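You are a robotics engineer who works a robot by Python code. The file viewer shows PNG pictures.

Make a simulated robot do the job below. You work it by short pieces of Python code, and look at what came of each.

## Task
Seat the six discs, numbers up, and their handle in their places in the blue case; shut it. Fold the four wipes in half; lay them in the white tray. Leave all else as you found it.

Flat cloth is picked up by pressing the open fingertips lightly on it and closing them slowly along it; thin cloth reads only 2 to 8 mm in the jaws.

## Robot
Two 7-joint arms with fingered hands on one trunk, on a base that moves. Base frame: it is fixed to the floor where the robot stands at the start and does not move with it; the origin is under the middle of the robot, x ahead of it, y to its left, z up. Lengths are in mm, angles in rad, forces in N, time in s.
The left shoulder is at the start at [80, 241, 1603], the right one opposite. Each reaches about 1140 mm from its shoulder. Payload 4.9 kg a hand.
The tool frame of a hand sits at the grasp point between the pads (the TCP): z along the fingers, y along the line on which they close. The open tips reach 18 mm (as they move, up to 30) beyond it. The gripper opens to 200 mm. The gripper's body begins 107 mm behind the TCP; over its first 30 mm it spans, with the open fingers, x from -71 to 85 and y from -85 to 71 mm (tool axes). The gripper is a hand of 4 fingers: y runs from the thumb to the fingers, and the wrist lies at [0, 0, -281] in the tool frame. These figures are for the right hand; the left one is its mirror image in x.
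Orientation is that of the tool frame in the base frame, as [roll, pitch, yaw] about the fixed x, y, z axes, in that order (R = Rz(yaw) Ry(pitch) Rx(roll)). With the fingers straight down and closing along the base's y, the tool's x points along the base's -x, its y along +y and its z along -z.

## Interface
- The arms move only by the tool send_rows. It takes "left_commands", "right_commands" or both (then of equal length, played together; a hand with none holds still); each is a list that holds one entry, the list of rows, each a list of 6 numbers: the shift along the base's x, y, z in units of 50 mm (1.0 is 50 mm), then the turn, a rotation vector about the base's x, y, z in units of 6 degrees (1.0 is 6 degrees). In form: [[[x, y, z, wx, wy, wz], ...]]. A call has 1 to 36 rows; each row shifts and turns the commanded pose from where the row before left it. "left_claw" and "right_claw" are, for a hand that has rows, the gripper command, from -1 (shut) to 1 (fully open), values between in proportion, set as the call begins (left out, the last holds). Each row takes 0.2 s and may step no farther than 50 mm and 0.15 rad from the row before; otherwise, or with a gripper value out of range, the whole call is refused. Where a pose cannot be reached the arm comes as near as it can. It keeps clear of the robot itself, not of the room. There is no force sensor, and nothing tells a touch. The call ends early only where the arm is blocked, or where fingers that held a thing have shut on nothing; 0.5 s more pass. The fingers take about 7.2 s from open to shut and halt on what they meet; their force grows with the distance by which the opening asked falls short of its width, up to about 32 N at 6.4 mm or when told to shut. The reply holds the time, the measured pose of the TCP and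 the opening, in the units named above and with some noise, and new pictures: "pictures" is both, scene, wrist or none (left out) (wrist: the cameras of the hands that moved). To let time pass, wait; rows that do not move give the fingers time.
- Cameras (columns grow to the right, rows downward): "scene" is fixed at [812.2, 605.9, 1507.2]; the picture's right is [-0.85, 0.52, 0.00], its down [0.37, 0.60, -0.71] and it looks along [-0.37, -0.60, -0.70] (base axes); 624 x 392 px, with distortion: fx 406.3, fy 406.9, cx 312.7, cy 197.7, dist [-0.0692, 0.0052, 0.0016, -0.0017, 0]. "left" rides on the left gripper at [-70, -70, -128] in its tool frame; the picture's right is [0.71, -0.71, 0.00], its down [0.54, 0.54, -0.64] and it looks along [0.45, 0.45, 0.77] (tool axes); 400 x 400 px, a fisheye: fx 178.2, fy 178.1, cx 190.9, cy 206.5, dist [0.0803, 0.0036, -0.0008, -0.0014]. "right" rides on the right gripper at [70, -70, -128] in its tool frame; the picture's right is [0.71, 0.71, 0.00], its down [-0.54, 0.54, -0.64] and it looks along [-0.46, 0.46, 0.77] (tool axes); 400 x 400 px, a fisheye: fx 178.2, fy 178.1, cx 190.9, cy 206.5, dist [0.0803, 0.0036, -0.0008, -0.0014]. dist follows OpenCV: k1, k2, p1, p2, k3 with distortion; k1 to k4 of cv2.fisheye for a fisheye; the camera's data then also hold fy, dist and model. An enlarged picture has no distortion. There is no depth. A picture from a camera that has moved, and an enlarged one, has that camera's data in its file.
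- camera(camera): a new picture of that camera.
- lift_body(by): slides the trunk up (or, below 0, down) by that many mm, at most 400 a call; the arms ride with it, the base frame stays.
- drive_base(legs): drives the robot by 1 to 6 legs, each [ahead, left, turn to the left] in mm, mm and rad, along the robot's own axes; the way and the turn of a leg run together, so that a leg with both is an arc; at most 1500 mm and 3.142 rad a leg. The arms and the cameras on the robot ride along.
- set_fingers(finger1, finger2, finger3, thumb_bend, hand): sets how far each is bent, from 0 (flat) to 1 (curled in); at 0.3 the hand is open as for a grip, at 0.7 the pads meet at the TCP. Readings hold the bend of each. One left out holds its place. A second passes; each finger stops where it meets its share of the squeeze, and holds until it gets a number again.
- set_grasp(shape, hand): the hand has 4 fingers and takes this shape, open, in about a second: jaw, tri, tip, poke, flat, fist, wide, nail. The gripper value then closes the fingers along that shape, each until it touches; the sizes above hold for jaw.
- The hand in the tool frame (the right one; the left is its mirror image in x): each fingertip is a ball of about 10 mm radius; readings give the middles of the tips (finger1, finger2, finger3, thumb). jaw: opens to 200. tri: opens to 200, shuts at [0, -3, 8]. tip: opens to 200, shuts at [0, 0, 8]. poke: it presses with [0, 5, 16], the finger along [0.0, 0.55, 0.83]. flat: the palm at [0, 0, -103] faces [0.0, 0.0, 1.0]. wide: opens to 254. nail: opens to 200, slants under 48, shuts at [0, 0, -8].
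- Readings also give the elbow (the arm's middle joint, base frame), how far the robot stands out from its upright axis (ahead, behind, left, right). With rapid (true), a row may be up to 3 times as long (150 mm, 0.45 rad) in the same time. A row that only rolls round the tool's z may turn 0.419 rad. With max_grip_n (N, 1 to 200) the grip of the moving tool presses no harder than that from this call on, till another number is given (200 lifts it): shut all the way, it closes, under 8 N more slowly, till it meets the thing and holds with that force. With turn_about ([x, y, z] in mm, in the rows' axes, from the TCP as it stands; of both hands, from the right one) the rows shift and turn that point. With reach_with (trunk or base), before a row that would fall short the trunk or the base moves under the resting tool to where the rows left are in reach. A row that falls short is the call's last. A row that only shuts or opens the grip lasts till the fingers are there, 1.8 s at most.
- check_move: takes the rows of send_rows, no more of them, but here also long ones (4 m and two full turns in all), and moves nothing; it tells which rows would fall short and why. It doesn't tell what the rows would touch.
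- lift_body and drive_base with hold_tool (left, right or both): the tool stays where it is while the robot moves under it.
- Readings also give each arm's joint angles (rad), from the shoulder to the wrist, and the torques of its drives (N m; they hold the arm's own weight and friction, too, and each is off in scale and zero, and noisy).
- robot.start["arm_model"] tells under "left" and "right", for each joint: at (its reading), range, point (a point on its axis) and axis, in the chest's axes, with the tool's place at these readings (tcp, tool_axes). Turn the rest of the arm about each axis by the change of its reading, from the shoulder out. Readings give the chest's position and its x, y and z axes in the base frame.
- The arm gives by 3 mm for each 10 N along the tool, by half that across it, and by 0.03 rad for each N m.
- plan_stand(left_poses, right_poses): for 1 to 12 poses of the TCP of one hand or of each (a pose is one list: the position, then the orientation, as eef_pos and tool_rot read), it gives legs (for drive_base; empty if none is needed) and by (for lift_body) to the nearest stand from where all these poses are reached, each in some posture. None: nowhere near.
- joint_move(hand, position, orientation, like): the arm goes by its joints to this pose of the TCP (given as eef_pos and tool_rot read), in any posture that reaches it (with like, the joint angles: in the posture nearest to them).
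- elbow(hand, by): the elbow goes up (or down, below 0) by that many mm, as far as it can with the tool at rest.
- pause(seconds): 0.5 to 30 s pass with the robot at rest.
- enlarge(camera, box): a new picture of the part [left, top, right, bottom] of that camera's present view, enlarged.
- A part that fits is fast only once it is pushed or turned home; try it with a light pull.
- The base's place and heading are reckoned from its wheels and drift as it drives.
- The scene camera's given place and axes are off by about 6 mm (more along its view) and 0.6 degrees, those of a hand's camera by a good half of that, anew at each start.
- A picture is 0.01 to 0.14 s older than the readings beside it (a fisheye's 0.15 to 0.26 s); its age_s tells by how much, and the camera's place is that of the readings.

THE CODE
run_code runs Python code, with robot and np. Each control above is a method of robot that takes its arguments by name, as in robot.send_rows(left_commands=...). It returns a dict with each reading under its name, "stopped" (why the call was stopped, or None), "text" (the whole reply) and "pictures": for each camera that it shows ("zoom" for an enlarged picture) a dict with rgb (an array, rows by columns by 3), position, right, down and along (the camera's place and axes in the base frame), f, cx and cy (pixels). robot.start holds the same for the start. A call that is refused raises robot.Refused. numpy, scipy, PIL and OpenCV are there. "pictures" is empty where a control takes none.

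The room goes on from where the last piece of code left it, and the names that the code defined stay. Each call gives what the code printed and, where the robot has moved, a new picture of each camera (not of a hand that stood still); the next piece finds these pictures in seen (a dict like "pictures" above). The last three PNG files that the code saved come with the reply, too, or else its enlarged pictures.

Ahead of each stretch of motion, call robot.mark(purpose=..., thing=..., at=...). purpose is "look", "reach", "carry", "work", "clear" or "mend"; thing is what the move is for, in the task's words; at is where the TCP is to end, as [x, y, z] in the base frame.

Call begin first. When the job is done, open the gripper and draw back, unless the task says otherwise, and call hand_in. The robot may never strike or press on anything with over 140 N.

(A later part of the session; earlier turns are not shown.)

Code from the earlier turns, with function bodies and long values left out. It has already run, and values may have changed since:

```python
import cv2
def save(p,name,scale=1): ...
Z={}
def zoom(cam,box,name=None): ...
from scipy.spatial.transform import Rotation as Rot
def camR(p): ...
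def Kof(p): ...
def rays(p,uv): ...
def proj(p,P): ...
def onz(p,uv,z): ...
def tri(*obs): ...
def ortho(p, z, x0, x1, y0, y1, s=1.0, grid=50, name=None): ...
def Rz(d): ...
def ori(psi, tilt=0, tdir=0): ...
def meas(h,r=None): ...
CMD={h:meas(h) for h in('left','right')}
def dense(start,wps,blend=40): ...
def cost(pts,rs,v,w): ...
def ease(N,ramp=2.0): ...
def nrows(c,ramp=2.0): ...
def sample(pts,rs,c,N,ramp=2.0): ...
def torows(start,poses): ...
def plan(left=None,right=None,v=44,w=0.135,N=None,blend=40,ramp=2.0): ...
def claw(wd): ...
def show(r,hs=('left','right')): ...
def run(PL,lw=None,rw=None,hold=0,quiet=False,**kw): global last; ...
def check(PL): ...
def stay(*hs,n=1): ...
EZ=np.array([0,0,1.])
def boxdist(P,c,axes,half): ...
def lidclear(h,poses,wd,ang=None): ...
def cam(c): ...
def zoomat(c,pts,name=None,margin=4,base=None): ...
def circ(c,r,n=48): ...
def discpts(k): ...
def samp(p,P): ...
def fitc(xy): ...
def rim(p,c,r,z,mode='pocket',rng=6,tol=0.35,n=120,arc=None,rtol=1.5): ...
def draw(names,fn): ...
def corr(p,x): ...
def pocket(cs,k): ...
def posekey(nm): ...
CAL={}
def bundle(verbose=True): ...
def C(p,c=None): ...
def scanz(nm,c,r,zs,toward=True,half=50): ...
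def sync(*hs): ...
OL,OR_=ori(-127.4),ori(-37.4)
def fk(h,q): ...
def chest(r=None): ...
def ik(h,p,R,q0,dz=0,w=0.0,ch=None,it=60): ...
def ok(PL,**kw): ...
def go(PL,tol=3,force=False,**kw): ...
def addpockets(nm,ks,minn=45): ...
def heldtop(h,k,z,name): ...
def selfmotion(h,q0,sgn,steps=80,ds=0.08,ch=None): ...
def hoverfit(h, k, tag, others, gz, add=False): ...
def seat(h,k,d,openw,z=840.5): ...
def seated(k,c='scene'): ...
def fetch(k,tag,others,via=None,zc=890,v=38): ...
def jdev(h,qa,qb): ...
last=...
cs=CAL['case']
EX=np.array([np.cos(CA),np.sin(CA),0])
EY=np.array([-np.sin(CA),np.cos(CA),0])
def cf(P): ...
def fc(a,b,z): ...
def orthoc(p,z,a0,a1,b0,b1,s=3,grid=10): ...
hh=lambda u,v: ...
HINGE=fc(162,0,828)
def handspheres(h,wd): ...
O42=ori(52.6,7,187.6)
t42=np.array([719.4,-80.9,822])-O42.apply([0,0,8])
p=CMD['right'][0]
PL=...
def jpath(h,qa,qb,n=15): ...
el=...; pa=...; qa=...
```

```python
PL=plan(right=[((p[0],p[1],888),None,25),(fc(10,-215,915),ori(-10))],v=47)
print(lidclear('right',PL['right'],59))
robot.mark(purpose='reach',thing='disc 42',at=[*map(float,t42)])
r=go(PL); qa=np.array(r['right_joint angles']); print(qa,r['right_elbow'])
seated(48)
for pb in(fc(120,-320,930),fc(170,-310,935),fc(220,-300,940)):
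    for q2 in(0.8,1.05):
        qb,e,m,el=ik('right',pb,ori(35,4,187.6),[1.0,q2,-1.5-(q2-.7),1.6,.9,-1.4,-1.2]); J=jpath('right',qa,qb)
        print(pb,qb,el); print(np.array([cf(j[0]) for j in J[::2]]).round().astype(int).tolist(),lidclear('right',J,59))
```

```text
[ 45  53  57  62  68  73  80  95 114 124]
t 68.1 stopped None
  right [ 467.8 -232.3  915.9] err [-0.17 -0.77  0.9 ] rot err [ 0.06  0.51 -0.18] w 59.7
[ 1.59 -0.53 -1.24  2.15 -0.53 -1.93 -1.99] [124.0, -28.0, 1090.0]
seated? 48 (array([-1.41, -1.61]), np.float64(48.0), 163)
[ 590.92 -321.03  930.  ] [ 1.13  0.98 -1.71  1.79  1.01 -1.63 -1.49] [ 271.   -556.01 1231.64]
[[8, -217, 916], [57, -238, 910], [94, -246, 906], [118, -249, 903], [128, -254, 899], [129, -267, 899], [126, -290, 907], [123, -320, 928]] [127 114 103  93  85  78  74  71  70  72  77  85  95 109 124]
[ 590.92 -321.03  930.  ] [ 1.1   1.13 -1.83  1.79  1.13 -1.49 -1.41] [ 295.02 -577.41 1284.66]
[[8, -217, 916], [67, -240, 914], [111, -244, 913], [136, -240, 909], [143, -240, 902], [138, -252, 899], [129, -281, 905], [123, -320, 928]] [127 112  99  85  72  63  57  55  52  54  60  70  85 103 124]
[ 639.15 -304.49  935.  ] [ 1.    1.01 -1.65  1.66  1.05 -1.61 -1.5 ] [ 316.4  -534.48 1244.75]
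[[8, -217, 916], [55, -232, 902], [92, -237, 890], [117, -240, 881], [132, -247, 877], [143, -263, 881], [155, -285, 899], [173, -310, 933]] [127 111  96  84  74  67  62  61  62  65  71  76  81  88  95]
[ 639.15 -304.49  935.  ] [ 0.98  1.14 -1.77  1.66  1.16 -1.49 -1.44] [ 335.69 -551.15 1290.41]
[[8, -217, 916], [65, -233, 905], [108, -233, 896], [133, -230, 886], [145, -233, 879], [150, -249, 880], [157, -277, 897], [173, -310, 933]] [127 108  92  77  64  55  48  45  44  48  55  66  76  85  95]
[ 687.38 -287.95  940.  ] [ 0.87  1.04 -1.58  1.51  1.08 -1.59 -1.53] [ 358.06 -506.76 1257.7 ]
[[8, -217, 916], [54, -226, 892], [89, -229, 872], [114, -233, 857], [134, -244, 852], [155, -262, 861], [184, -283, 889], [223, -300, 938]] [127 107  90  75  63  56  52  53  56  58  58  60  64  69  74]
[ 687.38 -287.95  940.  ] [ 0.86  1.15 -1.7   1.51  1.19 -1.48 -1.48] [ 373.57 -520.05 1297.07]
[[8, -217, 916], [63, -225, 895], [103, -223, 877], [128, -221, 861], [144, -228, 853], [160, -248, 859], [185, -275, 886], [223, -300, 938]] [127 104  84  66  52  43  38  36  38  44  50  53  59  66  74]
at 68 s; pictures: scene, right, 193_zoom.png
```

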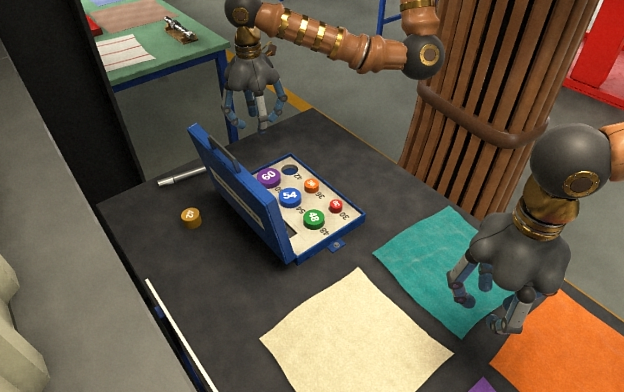

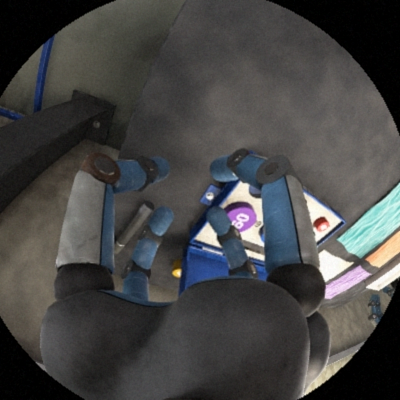

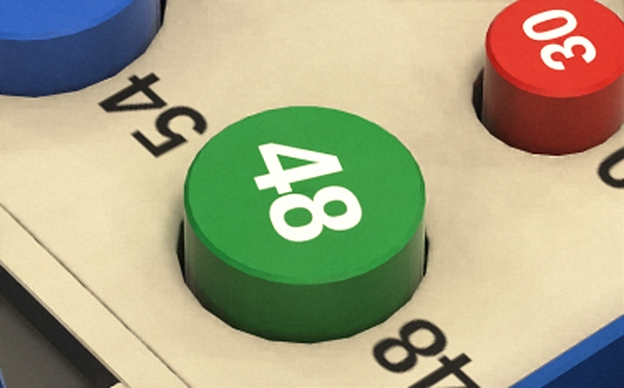

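```python
pb=fc(120,-320,930); Ob=ori(35,4,187.6)
qb,e,m,el=ik('right',pb,Ob,[1.1,1.0,-1.73,1.79,1.03,-1.6,-1.48])
last=robot.joint_move(hand='right',position=[float(a) for a in pb],orientation=[float(a) for a in Ob.as_euler('xyz')],like=[float(a) for a in qb])
print(last['stopped'],last['right_eef_pos'],last['right_joint angles'],last['right_elbow'],last['time_s'])
sync('right')
PL=plan(right=[(fc(315,-280,905),ori(48,6,187.6),90),(t42+14*EX+[0,0,45],O42)],v=44)
lc=lidclear('right',PL['right'],59); print(lc)
if lc.min()>20 and not last['stopped']:
    r=go(PL); print(r['right_joint angles'],r['right_elbow'])
    z=zoomat('right',discpts(42)); o=rim(C(z),CAL[42],21,827.2,mode='disc',rng=5); print('42 at',o['c'],o['r']*2)
    z=zoomat('scene',np.array([fc(200,-100,800),fc(340,-100,800),fc(200,-100,1100),fc(380,-100,1100)]))
```

```text
None [591.3, -321.5, 930.4] [1.141, 1.0, -1.728, 1.806, 1.018, -1.627, -1.47] [273.0, -563.0, 1236.0] 74.4
[120 100  81  71  58  43  33  28  25  24]
t 76.8 stopped None
  right [733.9 -78.  874. ] err [-0.34  0.92 -0.94] rot err [-0.07 -0.31 -0.1 ] w 59.7
[0.356, 1.028, -1.52, 1.114, 1.126, -1.47, -1.703] [454.0, -336.0, 1254.0]
42 at [716.9  -79.89] 40.38140467849829
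at 77 s; pictures: scene, right, 199_zoom.png, 201_zoom.png
```

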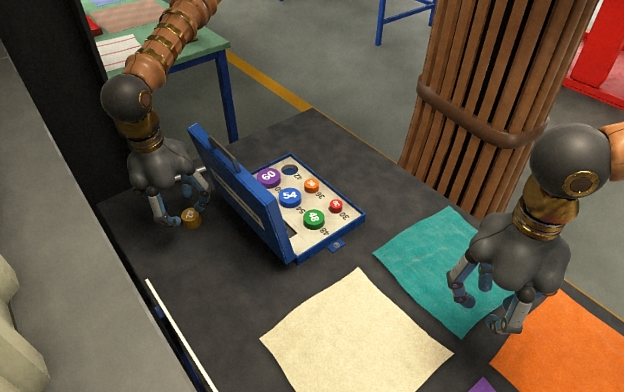

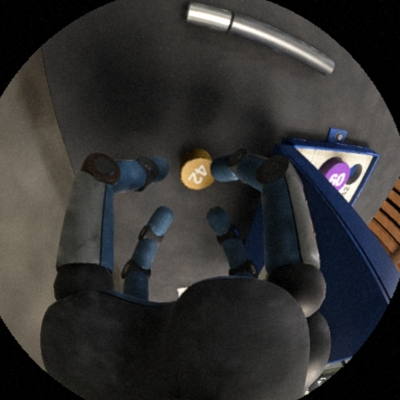

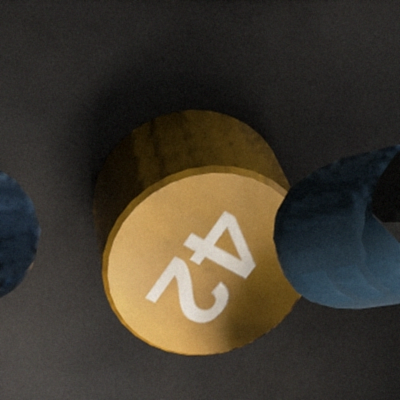

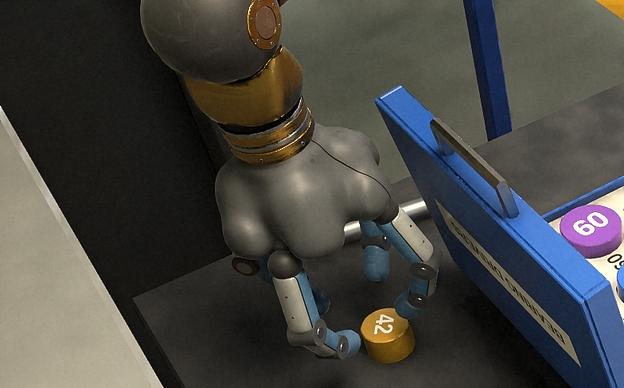

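```python
F=cam('right'); F['cam']='right'; Z['rbfull']=F
z=zoomat('right',np.array([[580,-255,800],[580,-220,825],[760,-260,800],[760,-225,825]]),'rbhandle')
save(np.hstack([ortho(C(z),810,570,780,-280,-200,s=4,grid=10),ortho(C(F),810,570,780,-280,-200,s=4,grid=10)]),'a.png')
t42=np.array([718.4,-80.9,822])-O42.apply([0,0,8]); sync('right')
r=go(plan(right=[(t42+[1.5,0,24],O42,12),(t42,O42)],v=20))
r=run(stay('right'),rw=0,max_grip_n=15); print(r['right_fingertips'])
p0,R=meas('right')
z=zoomat('right',np.vstack([circ([*p0[:2],829],27),circ([*p0[:2],798],27)]),'rcheld',margin=1); o=rim(C(z),p0[:2],21,827.2,mode='any',rng=4,tol=.2,rtol=.5,n=180); print(o['c'],o['r']*2,o['n'])
im=cv2.resize(z['rgb'].astype(np.uint8),None,fx=2,fy=2,interpolation=cv2.INTER_CUBIC)
for zz in(827.2,800.2):
    for u,v in proj(C(z),circ([*o['c'],zz],21,90)): cv2.circle(im,(int(u*2+1),int(v*2+1)),1,(0,255,0),-1)
save(im,'b.png')
```

```text
t 78.2 stopped None
  right [719.6 -80.9 830.3] err [ 0.23 -0.13  0.36] rot err [ 0.2   0.14 -0.15] w 59.7
t 79.9 stopped None
  right [719.6 -80.8 830. ] err [ 0.23 -0.03  0.06] rot err [ 0.2   0.14 -0.15] w 39.1
[[29.6, 0.3, 7.8], [-0.6, 26.8, 7.4], [-27.1, 0.0, 7.9], [-0.6, -29.4, 7.9]]
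[717.51 -80.69] 42.245548396631996 109
at 80 s; pictures: scene, right, a.png, b.png
```

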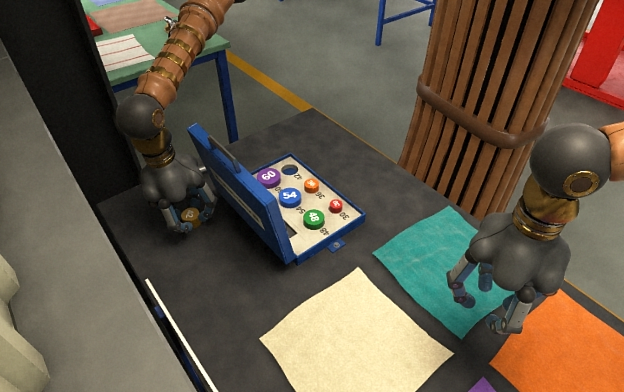

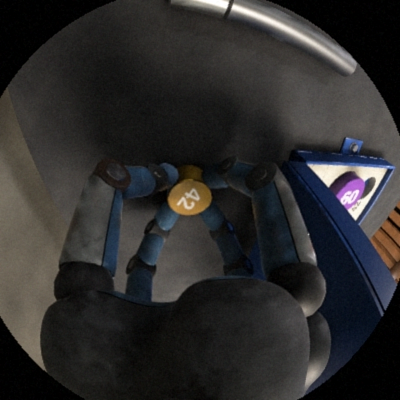

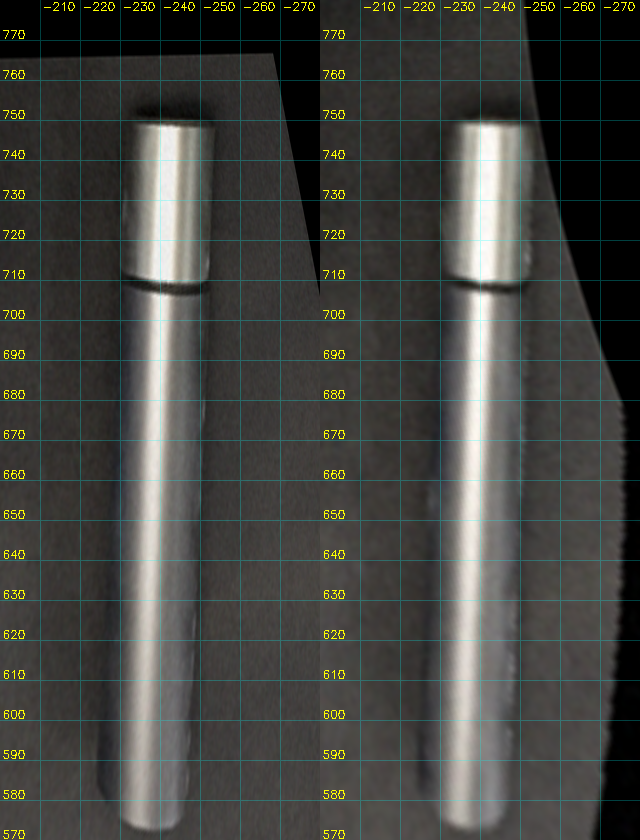

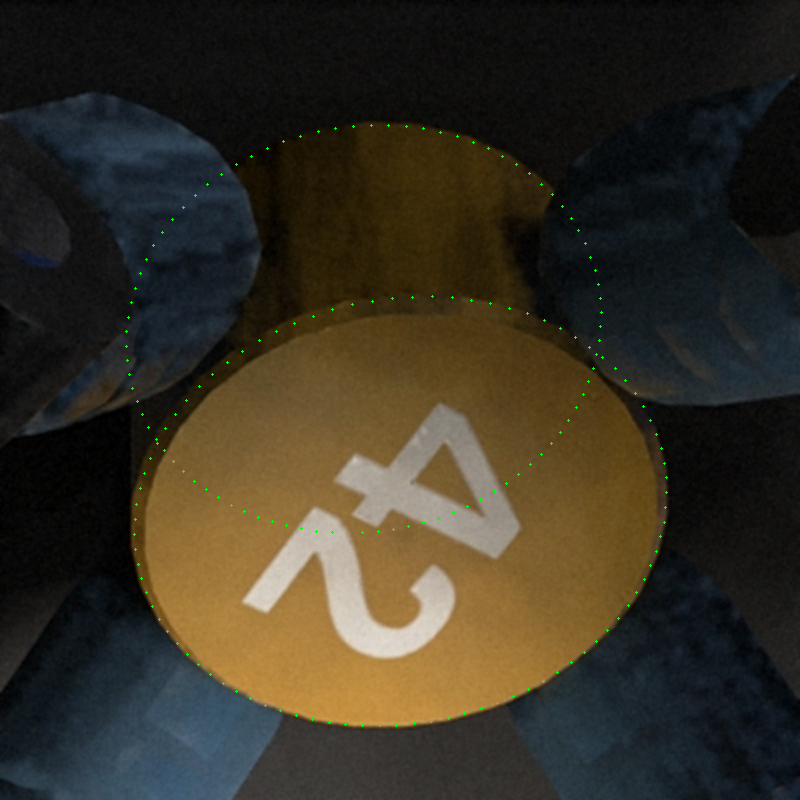

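```python
gz=meas('right')[0][2]-800.2; sync('right'); p,R=CMD['right']; pk=pocket(CAL['case'],42)
PL=plan(right=[(p+16*EX+[0,0,55],R,25),(fc(300,-275,892),R,70),(fc(60,-275,892),R,90),((pk[0]+1.5,pk[1],890),R,22),((pk[0]+1.5,pk[1],857),R)],v=46)
lc=lidclear('right',PL['right'],42); print(lc)
if lc.min()>=18:
    robot.mark(purpose='carry',thing='disc 42',at=[float(pk[0]+1.5),float(pk[1]),842.5])
    r=go(PL); print(r['right_joint angles'],r['right_elbow'])
    d,dzc=hoverfit('right',42,'rd',[],gz)
```

```text
[ 20  23  25  27  43  59  65  66  65  63  67  77  90 103 107 104]
t 83.6 stopped None
  right [ 442.5 -109.8  857.6] err [-0.51 -0.76  0.6 ] rot err [-0.1   0.44 -0.03] w 38.8
[0.974, 0.798, -1.969, 1.979, 0.833, -1.655, -1.323] [285.0, -475.0, 1159.0]
 own pocket off [-0.7   0.33] dia 44.3 74
 cam corr [-0.57 -0.29  0.32  0.   -0.03 -0.01] dz -0.50 | disc in hand [-2.53  0.75] dia 41.52 107 | disc - pocket [-0.94  0.04] | tcp - pocket [ 0.99 -0.76]
at 84 s; pictures: scene, right, a.png
```

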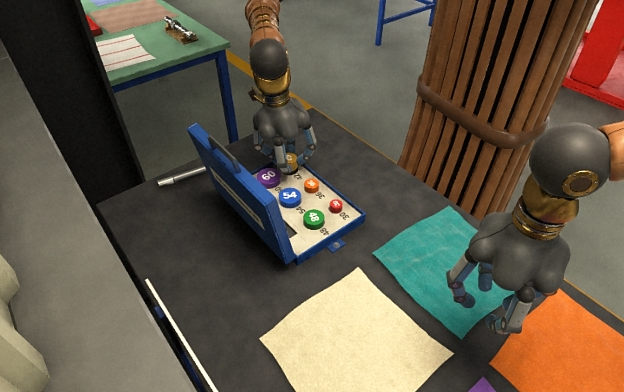

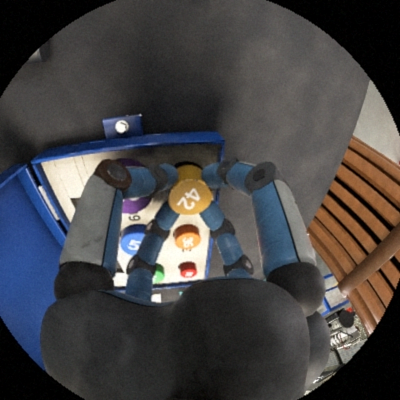

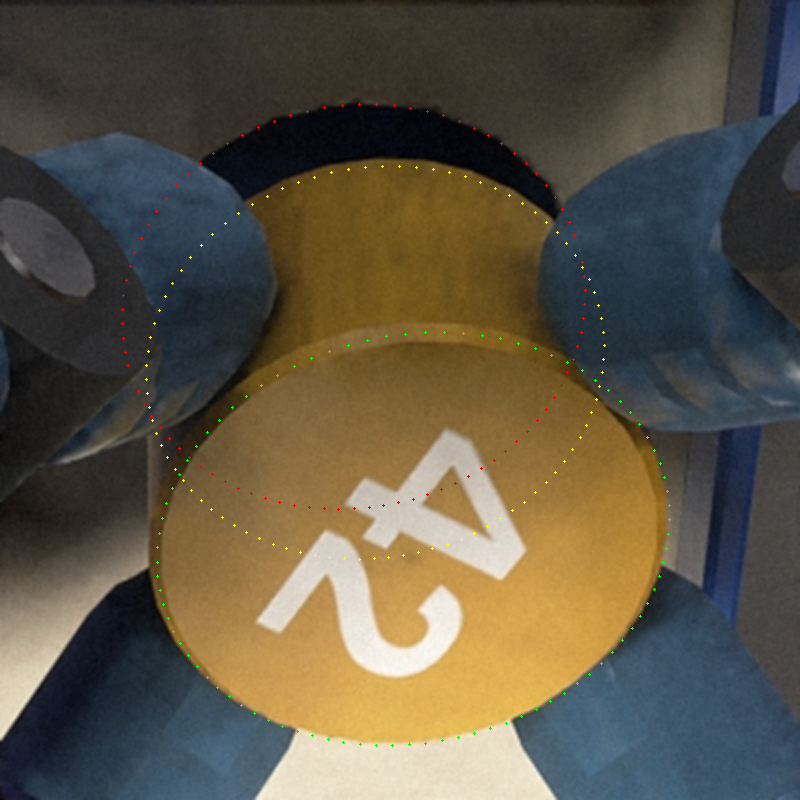

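```python
if seat('right',42,np.array([0.7,0.4]),53,z=842.7):
    OH=ori(42.4); th=np.array([667.,-238.6])
    p=CMD['right'][0]
    PL=plan(right=[((p[0],p[1],885),None,22),(fc(110,-262,885),ori(46,2,187.6),70),((*th,865),OH)],v=44)
    lc=lidclear('right',PL['right'],62); print(lc)
    if lc.min()>18:
        robot.mark(purpose='reach',thing='the handle',at=[*map(float,th),822])
        r=go(PL,rw=62); print(r['right_joint angles'],r['right_elbow'])
        seated(42)
        F=cam('right'); F['cam']='right'
        z1=zoomat('right',np.array([[575,-255,800],[575,-220,825],[650,-260,800],[650,-225,825]]),'reh1')
        z2=zoomat('right',np.array([[690,-255,800],[690,-220,825],[760,-260,800],[760,-225,825]]),'reh2')
        save(np.hstack([ortho(C(q),810,570,780,-280,-200,s=4,grid=10) for q in(F,z1,z2)]),'a.png')
```

```text
t 84.8 stopped None
  right [ 443.5 -108.6  842.9] err [0.3 0.8 0.2] rot err [ 0.06 -0.11  0.01] w 38.8
[100  99  79  59  38  31  41  49  35  28]
t 88.5 stopped None
  right [ 667.7 -238.5  864.8] err [ 0.7  0.1 -0.2] rot err [-0.07 -0.22  0.32] w 62.7
[0.881, 0.929, -1.674, 1.55, 0.922, -1.471, -1.58] [338.0, -489.0, 1212.0]
seated? 42 (array([-0.74, -2.85]), np.float64(42.1), 172)
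at 88 s; pictures: scene, right, a.png
```

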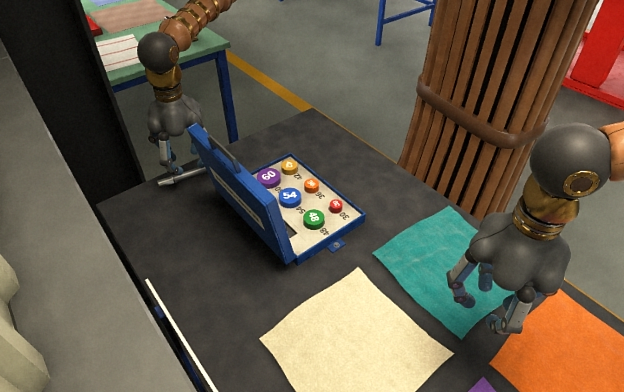

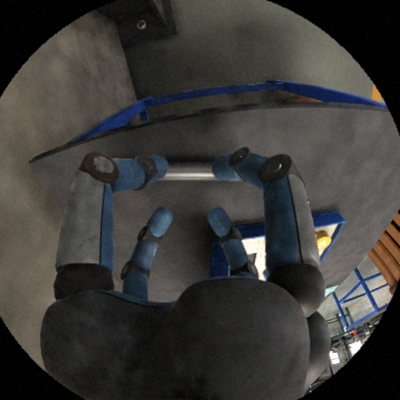

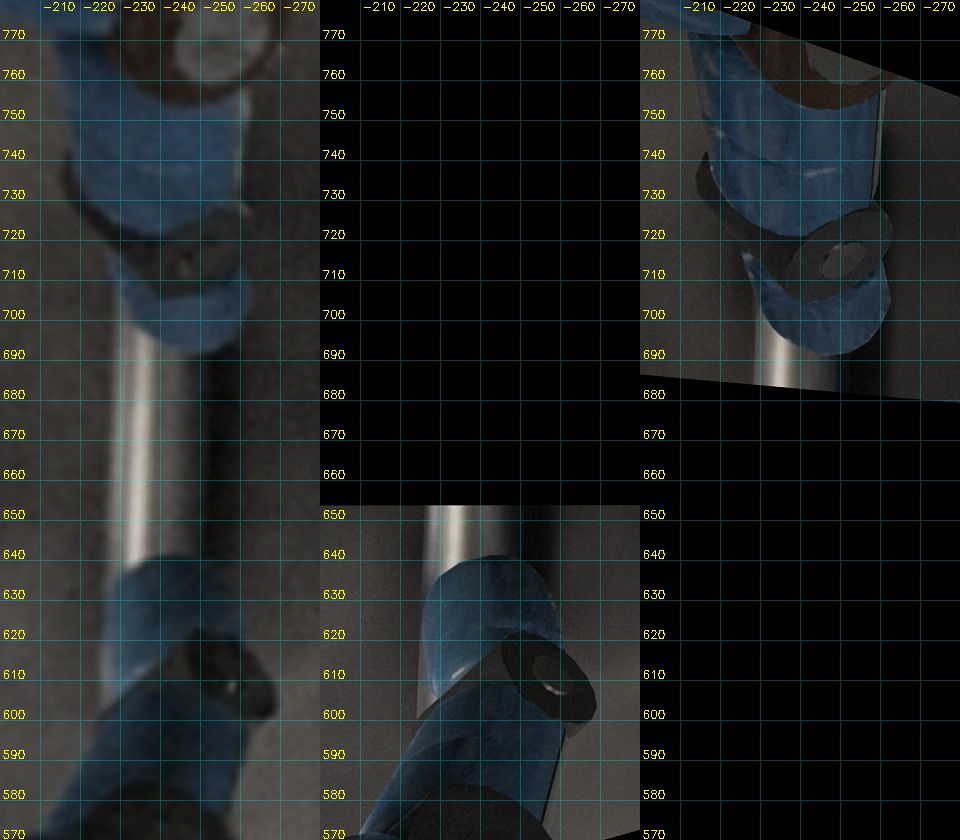

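```python
sync('right')
r=go(plan(right=[((*th,821.3),OH)],v=20))
r=run(stay('right'),rw=0,max_grip_n=25); print(r['right_fingertips'])
F=cam('right'); F['cam']='right'
z1=zoomat('right',np.array([[575,-255,800],[575,-220,825],[650,-260,800],[650,-225,825]]),'rfh1')
z2=zoomat('right',np.array([[690,-255,800],[690,-220,825],[760,-260,800],[760,-225,825]]),'rfh2')
save(np.hstack([ortho(C(q),810,570,780,-280,-200,s=4,grid=10) for q in(F,z1,z2)]),'a.png')
```

```text
t 89.6 stopped None
  right [ 667.4 -237.9  821.2] err [ 0.4  0.7 -0.1] rot err [-0.14  0.02 -0.2 ] w 62.7
t 92.8 stopped None
  right [ 667.1 -238.5  820.4] err [ 0.1  0.1 -0.9] rot err [-0.14  0.02 -0.2 ] w 37.2
[[24.6, -3.5, 5.8], [-3.3, 18.2, 4.3], [-18.3, 3.2, 5.8], [0.1, -28.6, 7.3]]
at 93 s; pictures: scene, right, a.png
```

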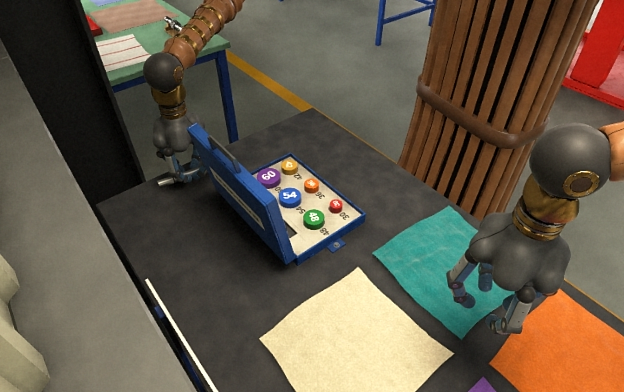

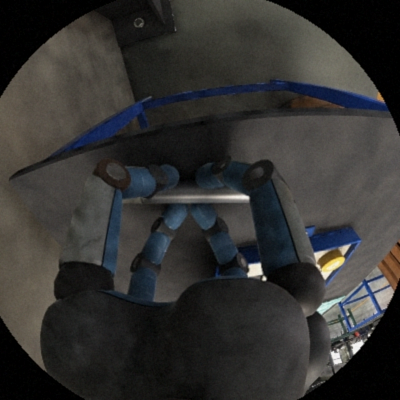

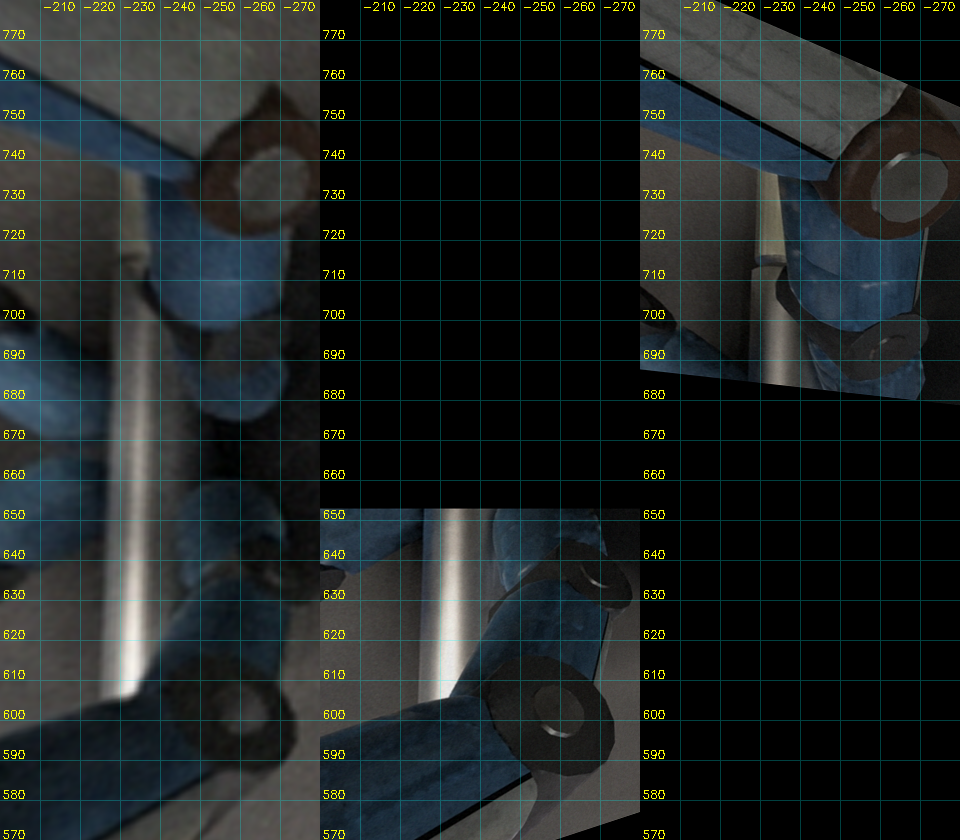

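```python
sync('right'); p,R=CMD['right']; PH0=(p.copy(),R)
robot.mark(purpose='carry',thing='the handle',at=[*map(float,fc(128,8,840))])
r=go(plan(right=[(p+[-4,-8,40],R)],v=12)); print(r['right_fingertips'])
z=zoomat('scene',np.array([[580,-250,800],[760,-250,800],[580,-250,900],[760,-250,900]]))
```

```text
t 95.3 stopped None
  right [ 662.9 -246.1  860.6] err [-0.2  0.4  0.2] rot err [ 0.08 -0.08 -0.  ] w 37.6
[[24.8, -3.0, 5.7], [-3.3, 18.2, 4.3], [-17.7, 3.2, 6.3], [-0.1, -27.8, 6.1]]
at 95 s; pictures: scene, right, 242_zoom.png
```

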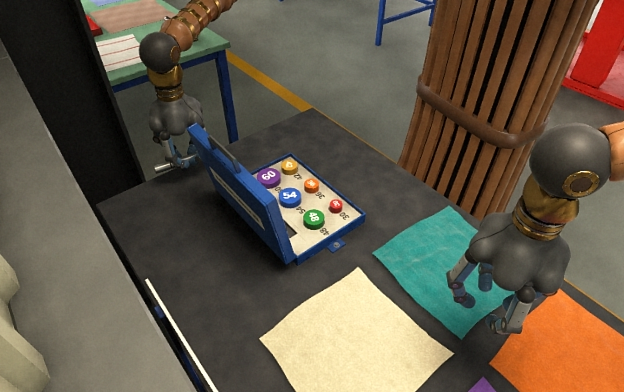

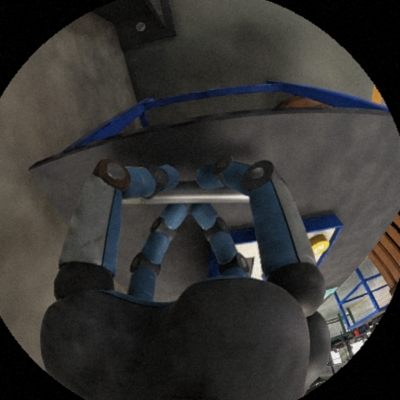

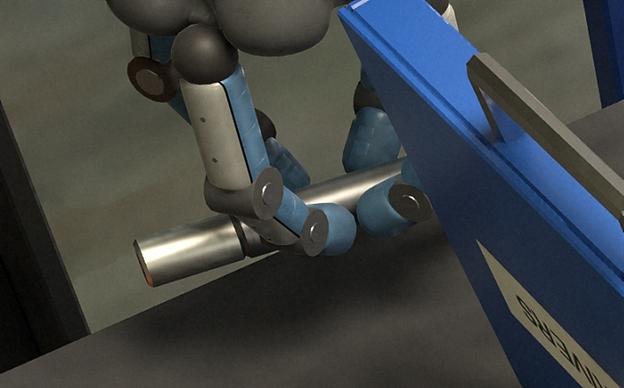

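```python
def lidclear2(h,poses,wd,ang=101,extra=None):
    a=np.radians(ang); u=-EX*np.cos(a)+EZ*np.sin(a); nrm=EX*np.sin(a)+EZ*np.cos(a)
    Cc,rad=handspheres(h,wd); out=[]
    if extra is not None: Cc=np.vstack([Cc,extra[0]]); rad=np.r_[rad,extra[1]]
    B=[(HINGE+u*101+nrm*23,[101,151,2]),(HINGE+u*200+nrm*12,[2,151,12]),(HINGE+u*2+nrm*12,[2,151,12]),(HINGE+u*101+nrm*12+EY*149,[101,2,12]),(HINGE+u*101+nrm*12-EY*149,[101,2,12]),(HINGE+u*218+nrm*12,[16,52,7])]
    for p,R in poses:
        P=R.apply(Cc)+p; out.append(min((boxdist(P,c,[u,EY,nrm],np.array(hf))-rad).min() for c,hf in B))
    return np.round(out).astype(int)
hc=PH0[1].inv().apply(np.array([666.8,-238.6,809.9])-PH0[0]); hd=PH0[1].inv().apply([np.cos(np.radians(-2.7)),np.sin(np.radians(-2.7)),0]); print(hc,hd)
HS=(np.array([hc+hd*s for s in np.linspace(-80,80,9)]),np.full(9,11.))
tiltR=Rot.from_rotvec(-EY*np.radians(7))
OS=tiltR*Rz((cs[2]-90)+2.7)*PH0[1]; print(OS.apply([0,0,1]),OS.apply(hd),-EY)
slotT=lambda z: fc(128,8.1,z)-OS.apply(hc)
sync('right')
PL=plan(right=[(fc(150,-272,888),ori(28),50),(fc(50,-235,892),ori(-15),60),(fc(85,-20,890),OS,50),(slotT(842),OS)],v=36,w=0.11)
lc=lidclear2('right',PL['right'],36,extra=HS); print(lc,lidclear2('right',[(slotT(830),OS)],50))
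if lc.min()>=10:
    r=go(PL); print(r['right_joint angles'],r['right_elbow'],r['right_fingertips'])
```

```text
[ 0.27  0.14 10.5 ] [-0.71 -0.71 -0.  ]
[ 0.12  0.02 -0.99] [ 0.13 -0.99  0.  ] [ 0.13 -0.99 -0.  ]
[40 51 65 69 70 71 74 79 82 82 81 64 50 48 58 62 42 20 10] [0]
t 99.6 stopped None
  right [554.3   5.3 853. ] err [0.05 0.51 0.56] rot err [-0.01 -0.05  0.3 ] w 38.8
[0.627, 0.41, -1.447, 1.77, 0.333, -1.714, -0.028] [252.0, -315.0, 1075.0] [[24.8, -3.0, 5.7], [-3.1, 17.8, 6.2], [-18.1, 2.9, 4.7], [-0.3, -26.4, 6.3]]
at 100 s; pictures: scene, right
```

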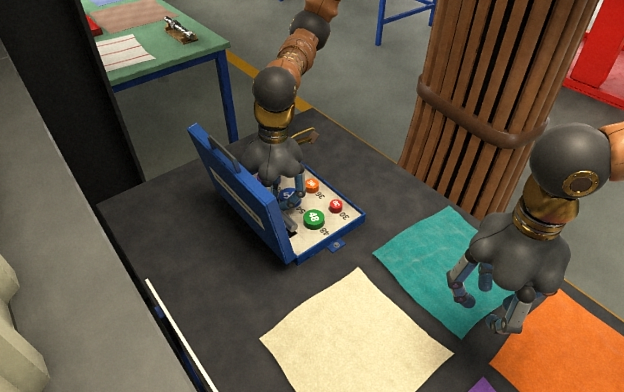

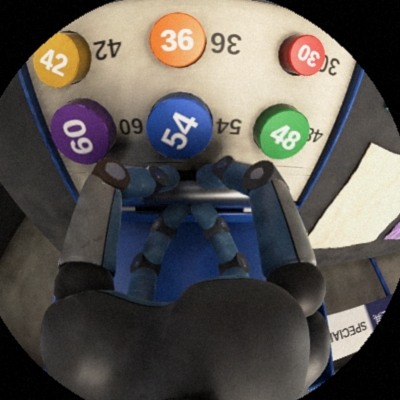

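```python
def overlay(z,curves,s=2):
    im=cv2.resize(z['rgb'].astype(np.uint8),None,fx=s,fy=s,interpolation=cv2.INTER_CUBIC)
    for P,col in curves:
        for u,v in proj(C(z),P):
            if abs(u)<5e3 and abs(v)<5e3: cv2.circle(im,(int((u+.5)*s),int((v+.5)*s)),1,col,-1)
    return im
def line(a,b,n=40): return np.linspace(a,b,n)
slot=np.vstack([line(fc(115.7,-78.5,817.8),fc(115.7,94.7,817.8),120),line(fc(140.3,-78.5,817.8),fc(140.3,94.7,817.8),120),line(fc(115.7,94.7,817.8),fc(140.3,94.7,817.8),20),line(fc(115.7,-78.5,817.8),fc(140.3,-78.5,817.8),20)])
p0,R=meas('right'); c0=p0+R.apply(hc); d0=R.apply(hd); print(cf(c0),d0@EX,d0[2])
def ring(s,r=11):
    t=np.linspace(0,6.28,50)[:,None]; e1=np.cross(d0,EZ); return c0+d0*s+r*(np.cos(t)*e1+np.sin(t)*EZ)
def sil(z):
    v=c0-C(z)['position']; n=np.cross(v,d0); n/=np.linalg.norm(n); return np.vstack([line(c0-85*d0+s*11*n,c0+85*d0+s*11*n,100) for s in(1,-1)])
z=zoomat('scene',np.array([fc(100,30,810),fc(150,110,810),fc(100,110,860),fc(150,30,860)]),'sgslot')
save(overlay(z,[(slot,(255,0,0)),(ring(-85),(0,255,0)),(sil(z),(0,255,0))]),'a.png')
z=zoomat('right',np.array([fc(105,-70,815),fc(150,80,815),fc(105,80,850),fc(150,-70,850)]),'rgslot')
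save(overlay(z,[(slot,(255,0,0)),(ring(-85),(0,255,0)),(ring(45),(0,255,0)),(sil(z),(0,255,0))],2.5),'b.png')
```

```text
[128.12   8.6  842.57] 0.005185947903485974 0.0002928811541991454
at 100 s; pictures: a.png, b.png
```

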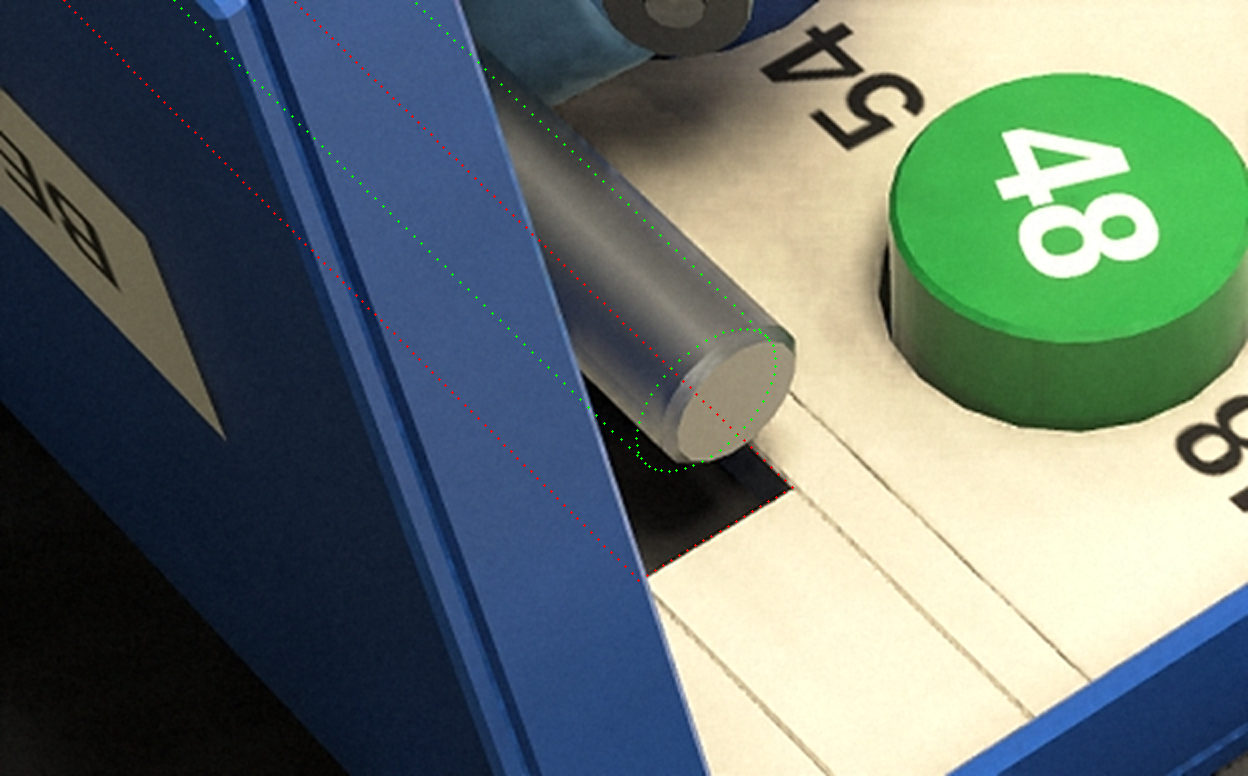

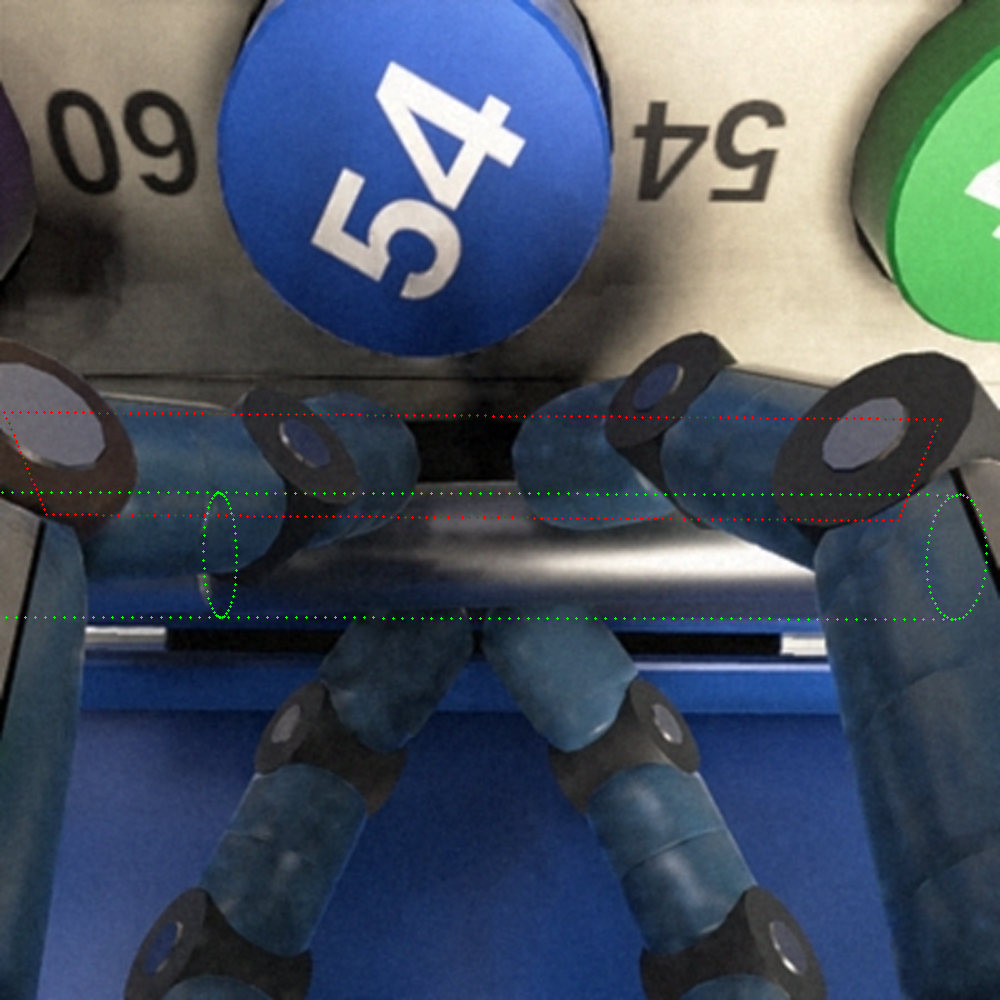

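```python
zs=C(Z['sgslot']); zr=C(Z['rgslot'])
def plane_line(p,uv):
    d=rays(p,uv)[0]; o=cf(p['position']); dd=np.array([d@EX,d@EY,d[2]]); return o,dd
o1,d1=plane_line(zs,((734.5+.5)/2-.5,(401+.5)/2-.5)); 
oa,da=plane_line(zr,((470+.5)/2.5-.5,(482+.5)/2.5-.5)); ob,db=plane_line(zr,((478+.5)/2.5-.5,(607+.5)/2.5-.5)); d2=(da+db)/2
A=np.array([[d1[0],-d2[0]],[d1[2],-d2[2]]]); t=np.linalg.solve(A,(oa-o1)[[0,2]]); print('end face',o1+t[0]*d1, d1/d1[2],d2/d2[2])
for z in(840.5,841.5,842.5,843.5): print(z,o1+d1*(z-o1[2])/d1[2],oa+d2*(z-oa[2])/d2[2])
print('slot near edge in hand cam',cf(onz(zr,(470/2.5,421/2.5),817.8)))
z=zoomat('right',np.array([fc(125,-50,835),fc(140,-25,855),fc(125,-25,855),fc(140,-50,835)]),'rggroove')
c0=fc(125.7,8.6,842.3); save(overlay(z,[(ring(45),(0,255,0)),(sil(z),(0,255,0))]),'a.png')
for k in(54,36,48,60):
    pk=pocket(CAL['case'],k); z=zoomat('right',circ([*pk[:2],832],k/2+6)); o=rim(C(z),pk,k/2,832.7,mode='any',rng=4,tol=.2,rtol=.5,n=180)
    z2=zoomat('scene',circ([*pk[:2],832],k/2+6)); o2=rim(C(z2),pk,k/2,832.7,mode='any',rng=4,tol=.2,rtol=.5,n=180)
    print(k,'hand',o and cf([*o['c'],0])-cf([*pk[:2],0]),'scene',o2 and cf([*o2['c'],0])-cf([*pk[:2],0]))
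```

```text
end face [125.22  96.26 842.92] [0.5  0.71 1.  ] [-0.9  0.   1. ]
840.5 [124.    94.54 840.5 ] [127.4    8.42 840.5 ]
841.5 [124.5   95.25 841.5 ] [126.49   8.43 841.5 ]
842.5 [125.01  95.96 842.5 ] [125.59   8.43 842.5 ]
843.5 [125.51  96.67 843.5 ] [124.69   8.43 843.5 ]
slot near edge in hand cam [117.12   7.64 817.8 ]
54 hand [1.39 0.06 0.  ] scene [-0.02 -0.25  0.  ]
36 hand [0.69 0.06 0.  ] scene [-0.62 -0.41  0.  ]
48 hand [0.9  0.54 0.  ] scene [-0.84 -0.34  0.  ]
60 hand [0.81 0.09 0.  ] scene [-0.1   0.99  0.  ]
at 100 s; pictures: a.png
```

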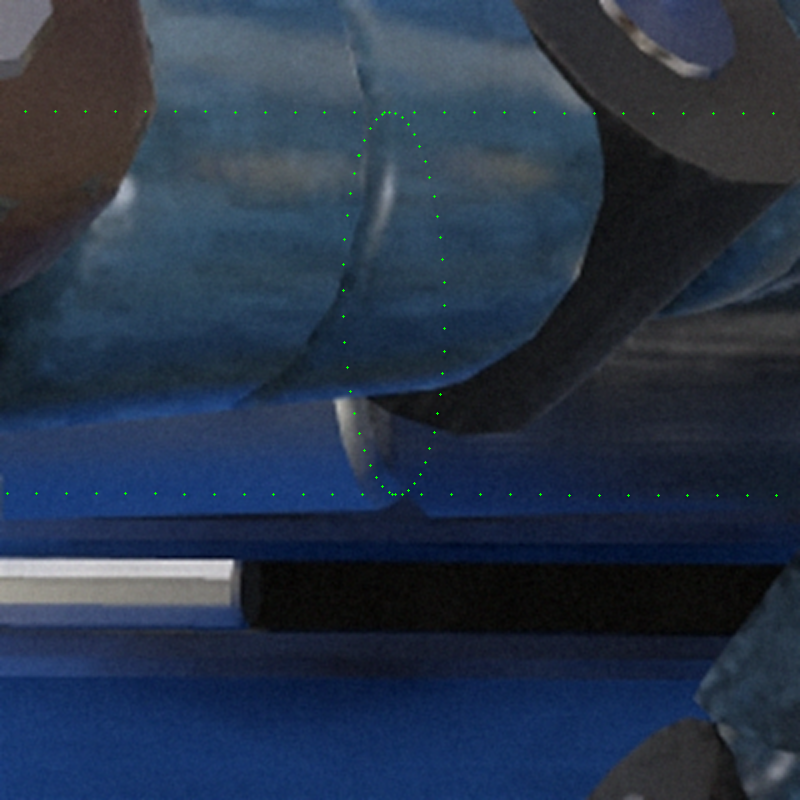

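```python
sync('right'); p,R=CMD['right']
tg=p+3.2*EX-0.5*EY; tg[2]=840.3
r=go(plan(right=[(tg,Rz(-0.6)*R)],v=7))
z=zoomat('scene',np.array([fc(100,40,810),fc(150,110,810),fc(100,110,845),fc(150,40,845)]),'shslot')
c0=fc(128,8.1,828); d0=-EY
save(overlay(z,[(slot,(255,0,0)),(ring(-85),(0,255,0)),(sil(z),(0,255,0))]),'a.png')
z=zoomat('right',np.array([fc(105,-60,815),fc(150,70,815),fc(105,70,850),fc(150,-60,850)]),'rhslot'); c0=fc(129.2,8.3,829.5)
save(overlay(z,[(slot,(255,0,0)),(ring(45),(0,255,0)),(sil(z),(0,255,0))],2.5),'b.png')
```

```text
t 100.9 stopped None
  right [557.7   4.6 840.3] err [ 0.16 -0.63  0.  ] rot err [-0.13  0.03 -0.33] w 38.8
at 101 s; pictures: scene, right, a.png, b.png
```

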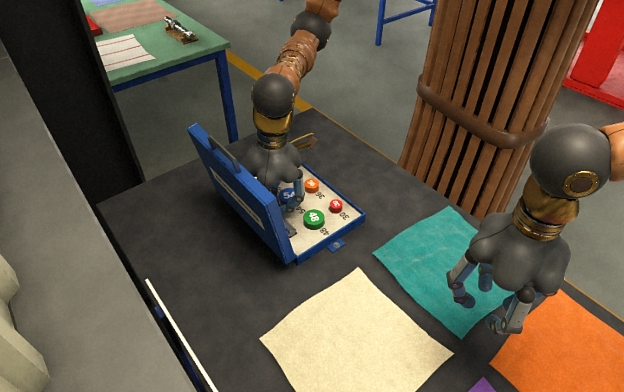

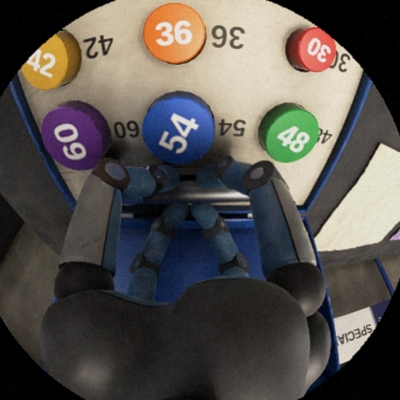

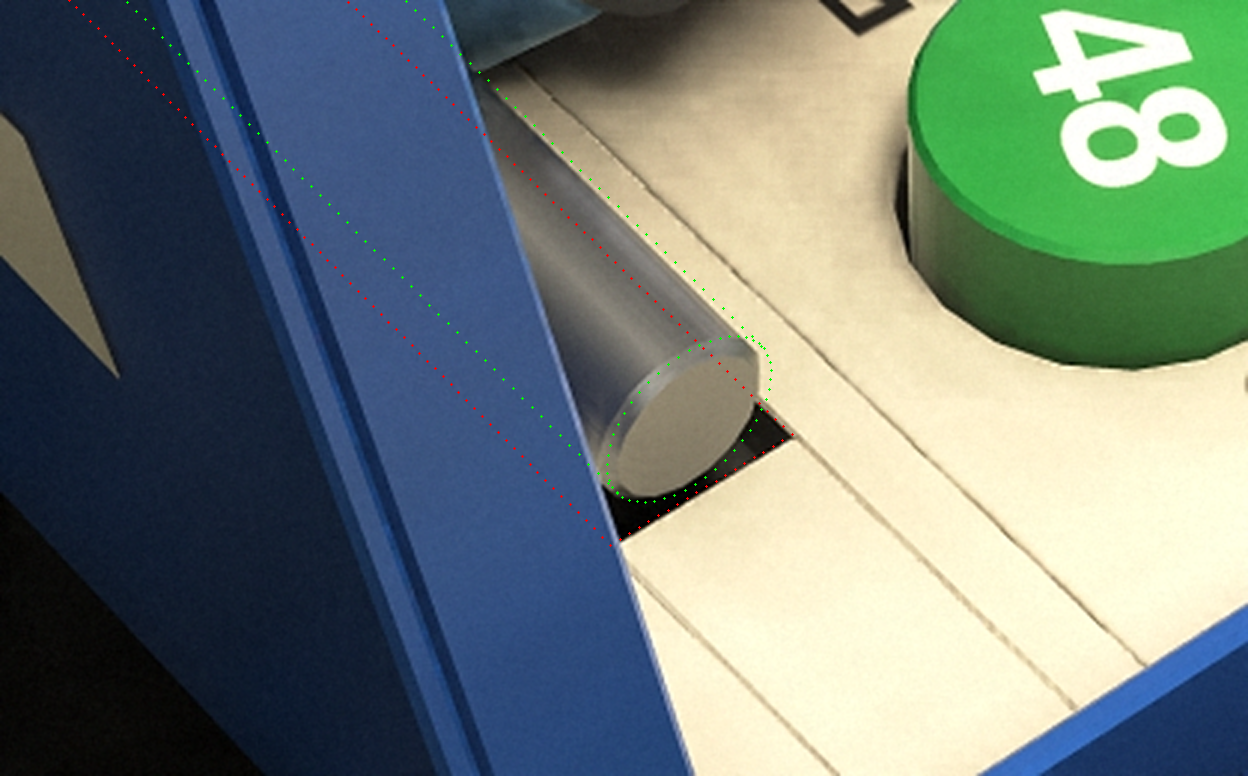

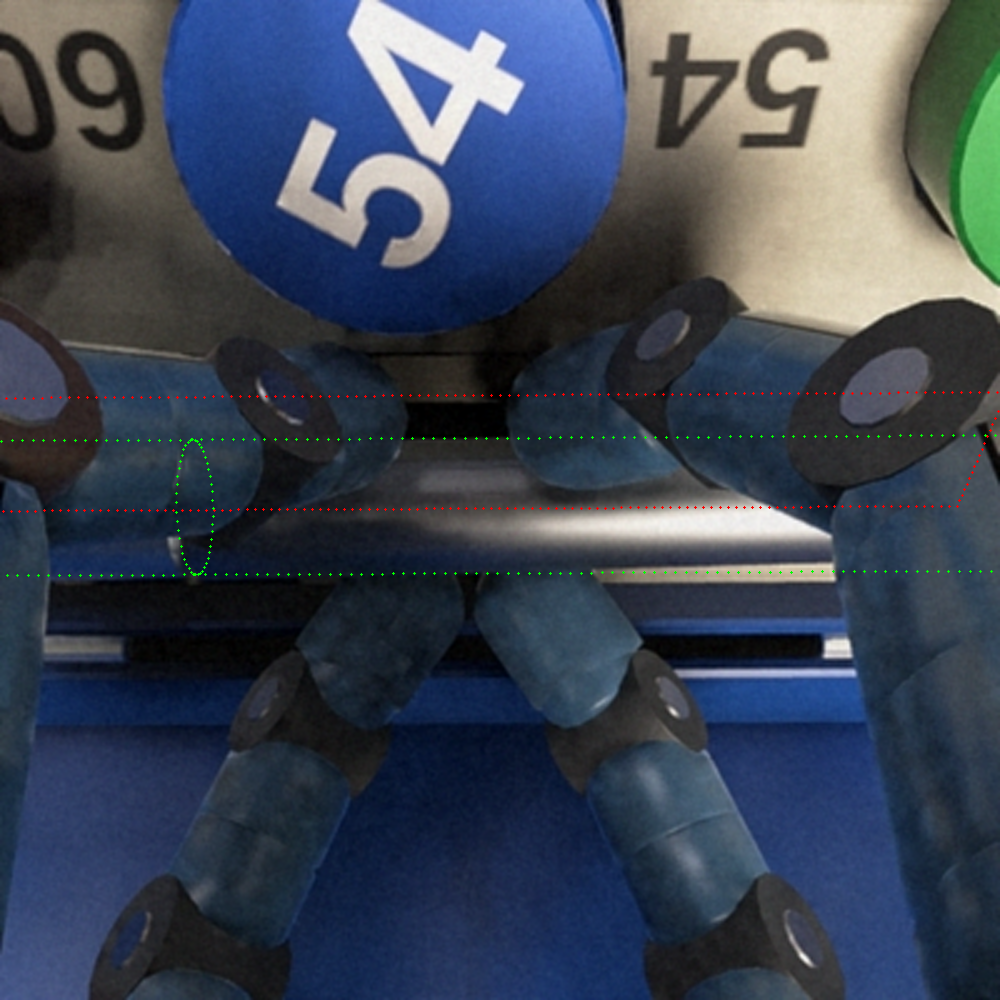

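```python
p,R=CMD['right']
robot.mark(purpose='clear',thing='the handle',at=[*map(float,fc(80,-40,900))])
r=run({'right':[(p+0.7*EY,R)]},rw=52,hold=6)
print(r['right_fingertips'])
z=zoomat('scene',np.array([fc(100,40,810),fc(150,110,810),fc(100,110,845),fc(150,40,845)]),'sislot')
c0=fc(128,8.1,819.3); save(overlay(z,[(slot,(255,0,0)),(ring(-85),(0,255,0)),(sil(z),(0,255,0))]),'a.png')
z=zoomat('right',np.array([fc(105,-90,815),fc(150,105,815),fc(105,105,830),fc(150,-90,830)]),'rislot'); c0=fc(129.2,8.3,819.3)
save(overlay(z,[(slot,(255,0,0)),(ring(45),(0,255,0)),(sil(z),(0,255,0))],2.5),'b.png')
```

```text
t 103.6 stopped None
  right [556.1   5.1 843. ] err [-1.35 -0.82  2.7 ] rot err [-0.13  0.03 -0.33] w 51.7
[[36.4, 1.1, 9.4], [0.8, 33.4, 7.1], [-34.2, -0.7, 7.2], [0.0, -36.7, 7.8]]
at 104 s; pictures: scene, right, a.png, b.png
```

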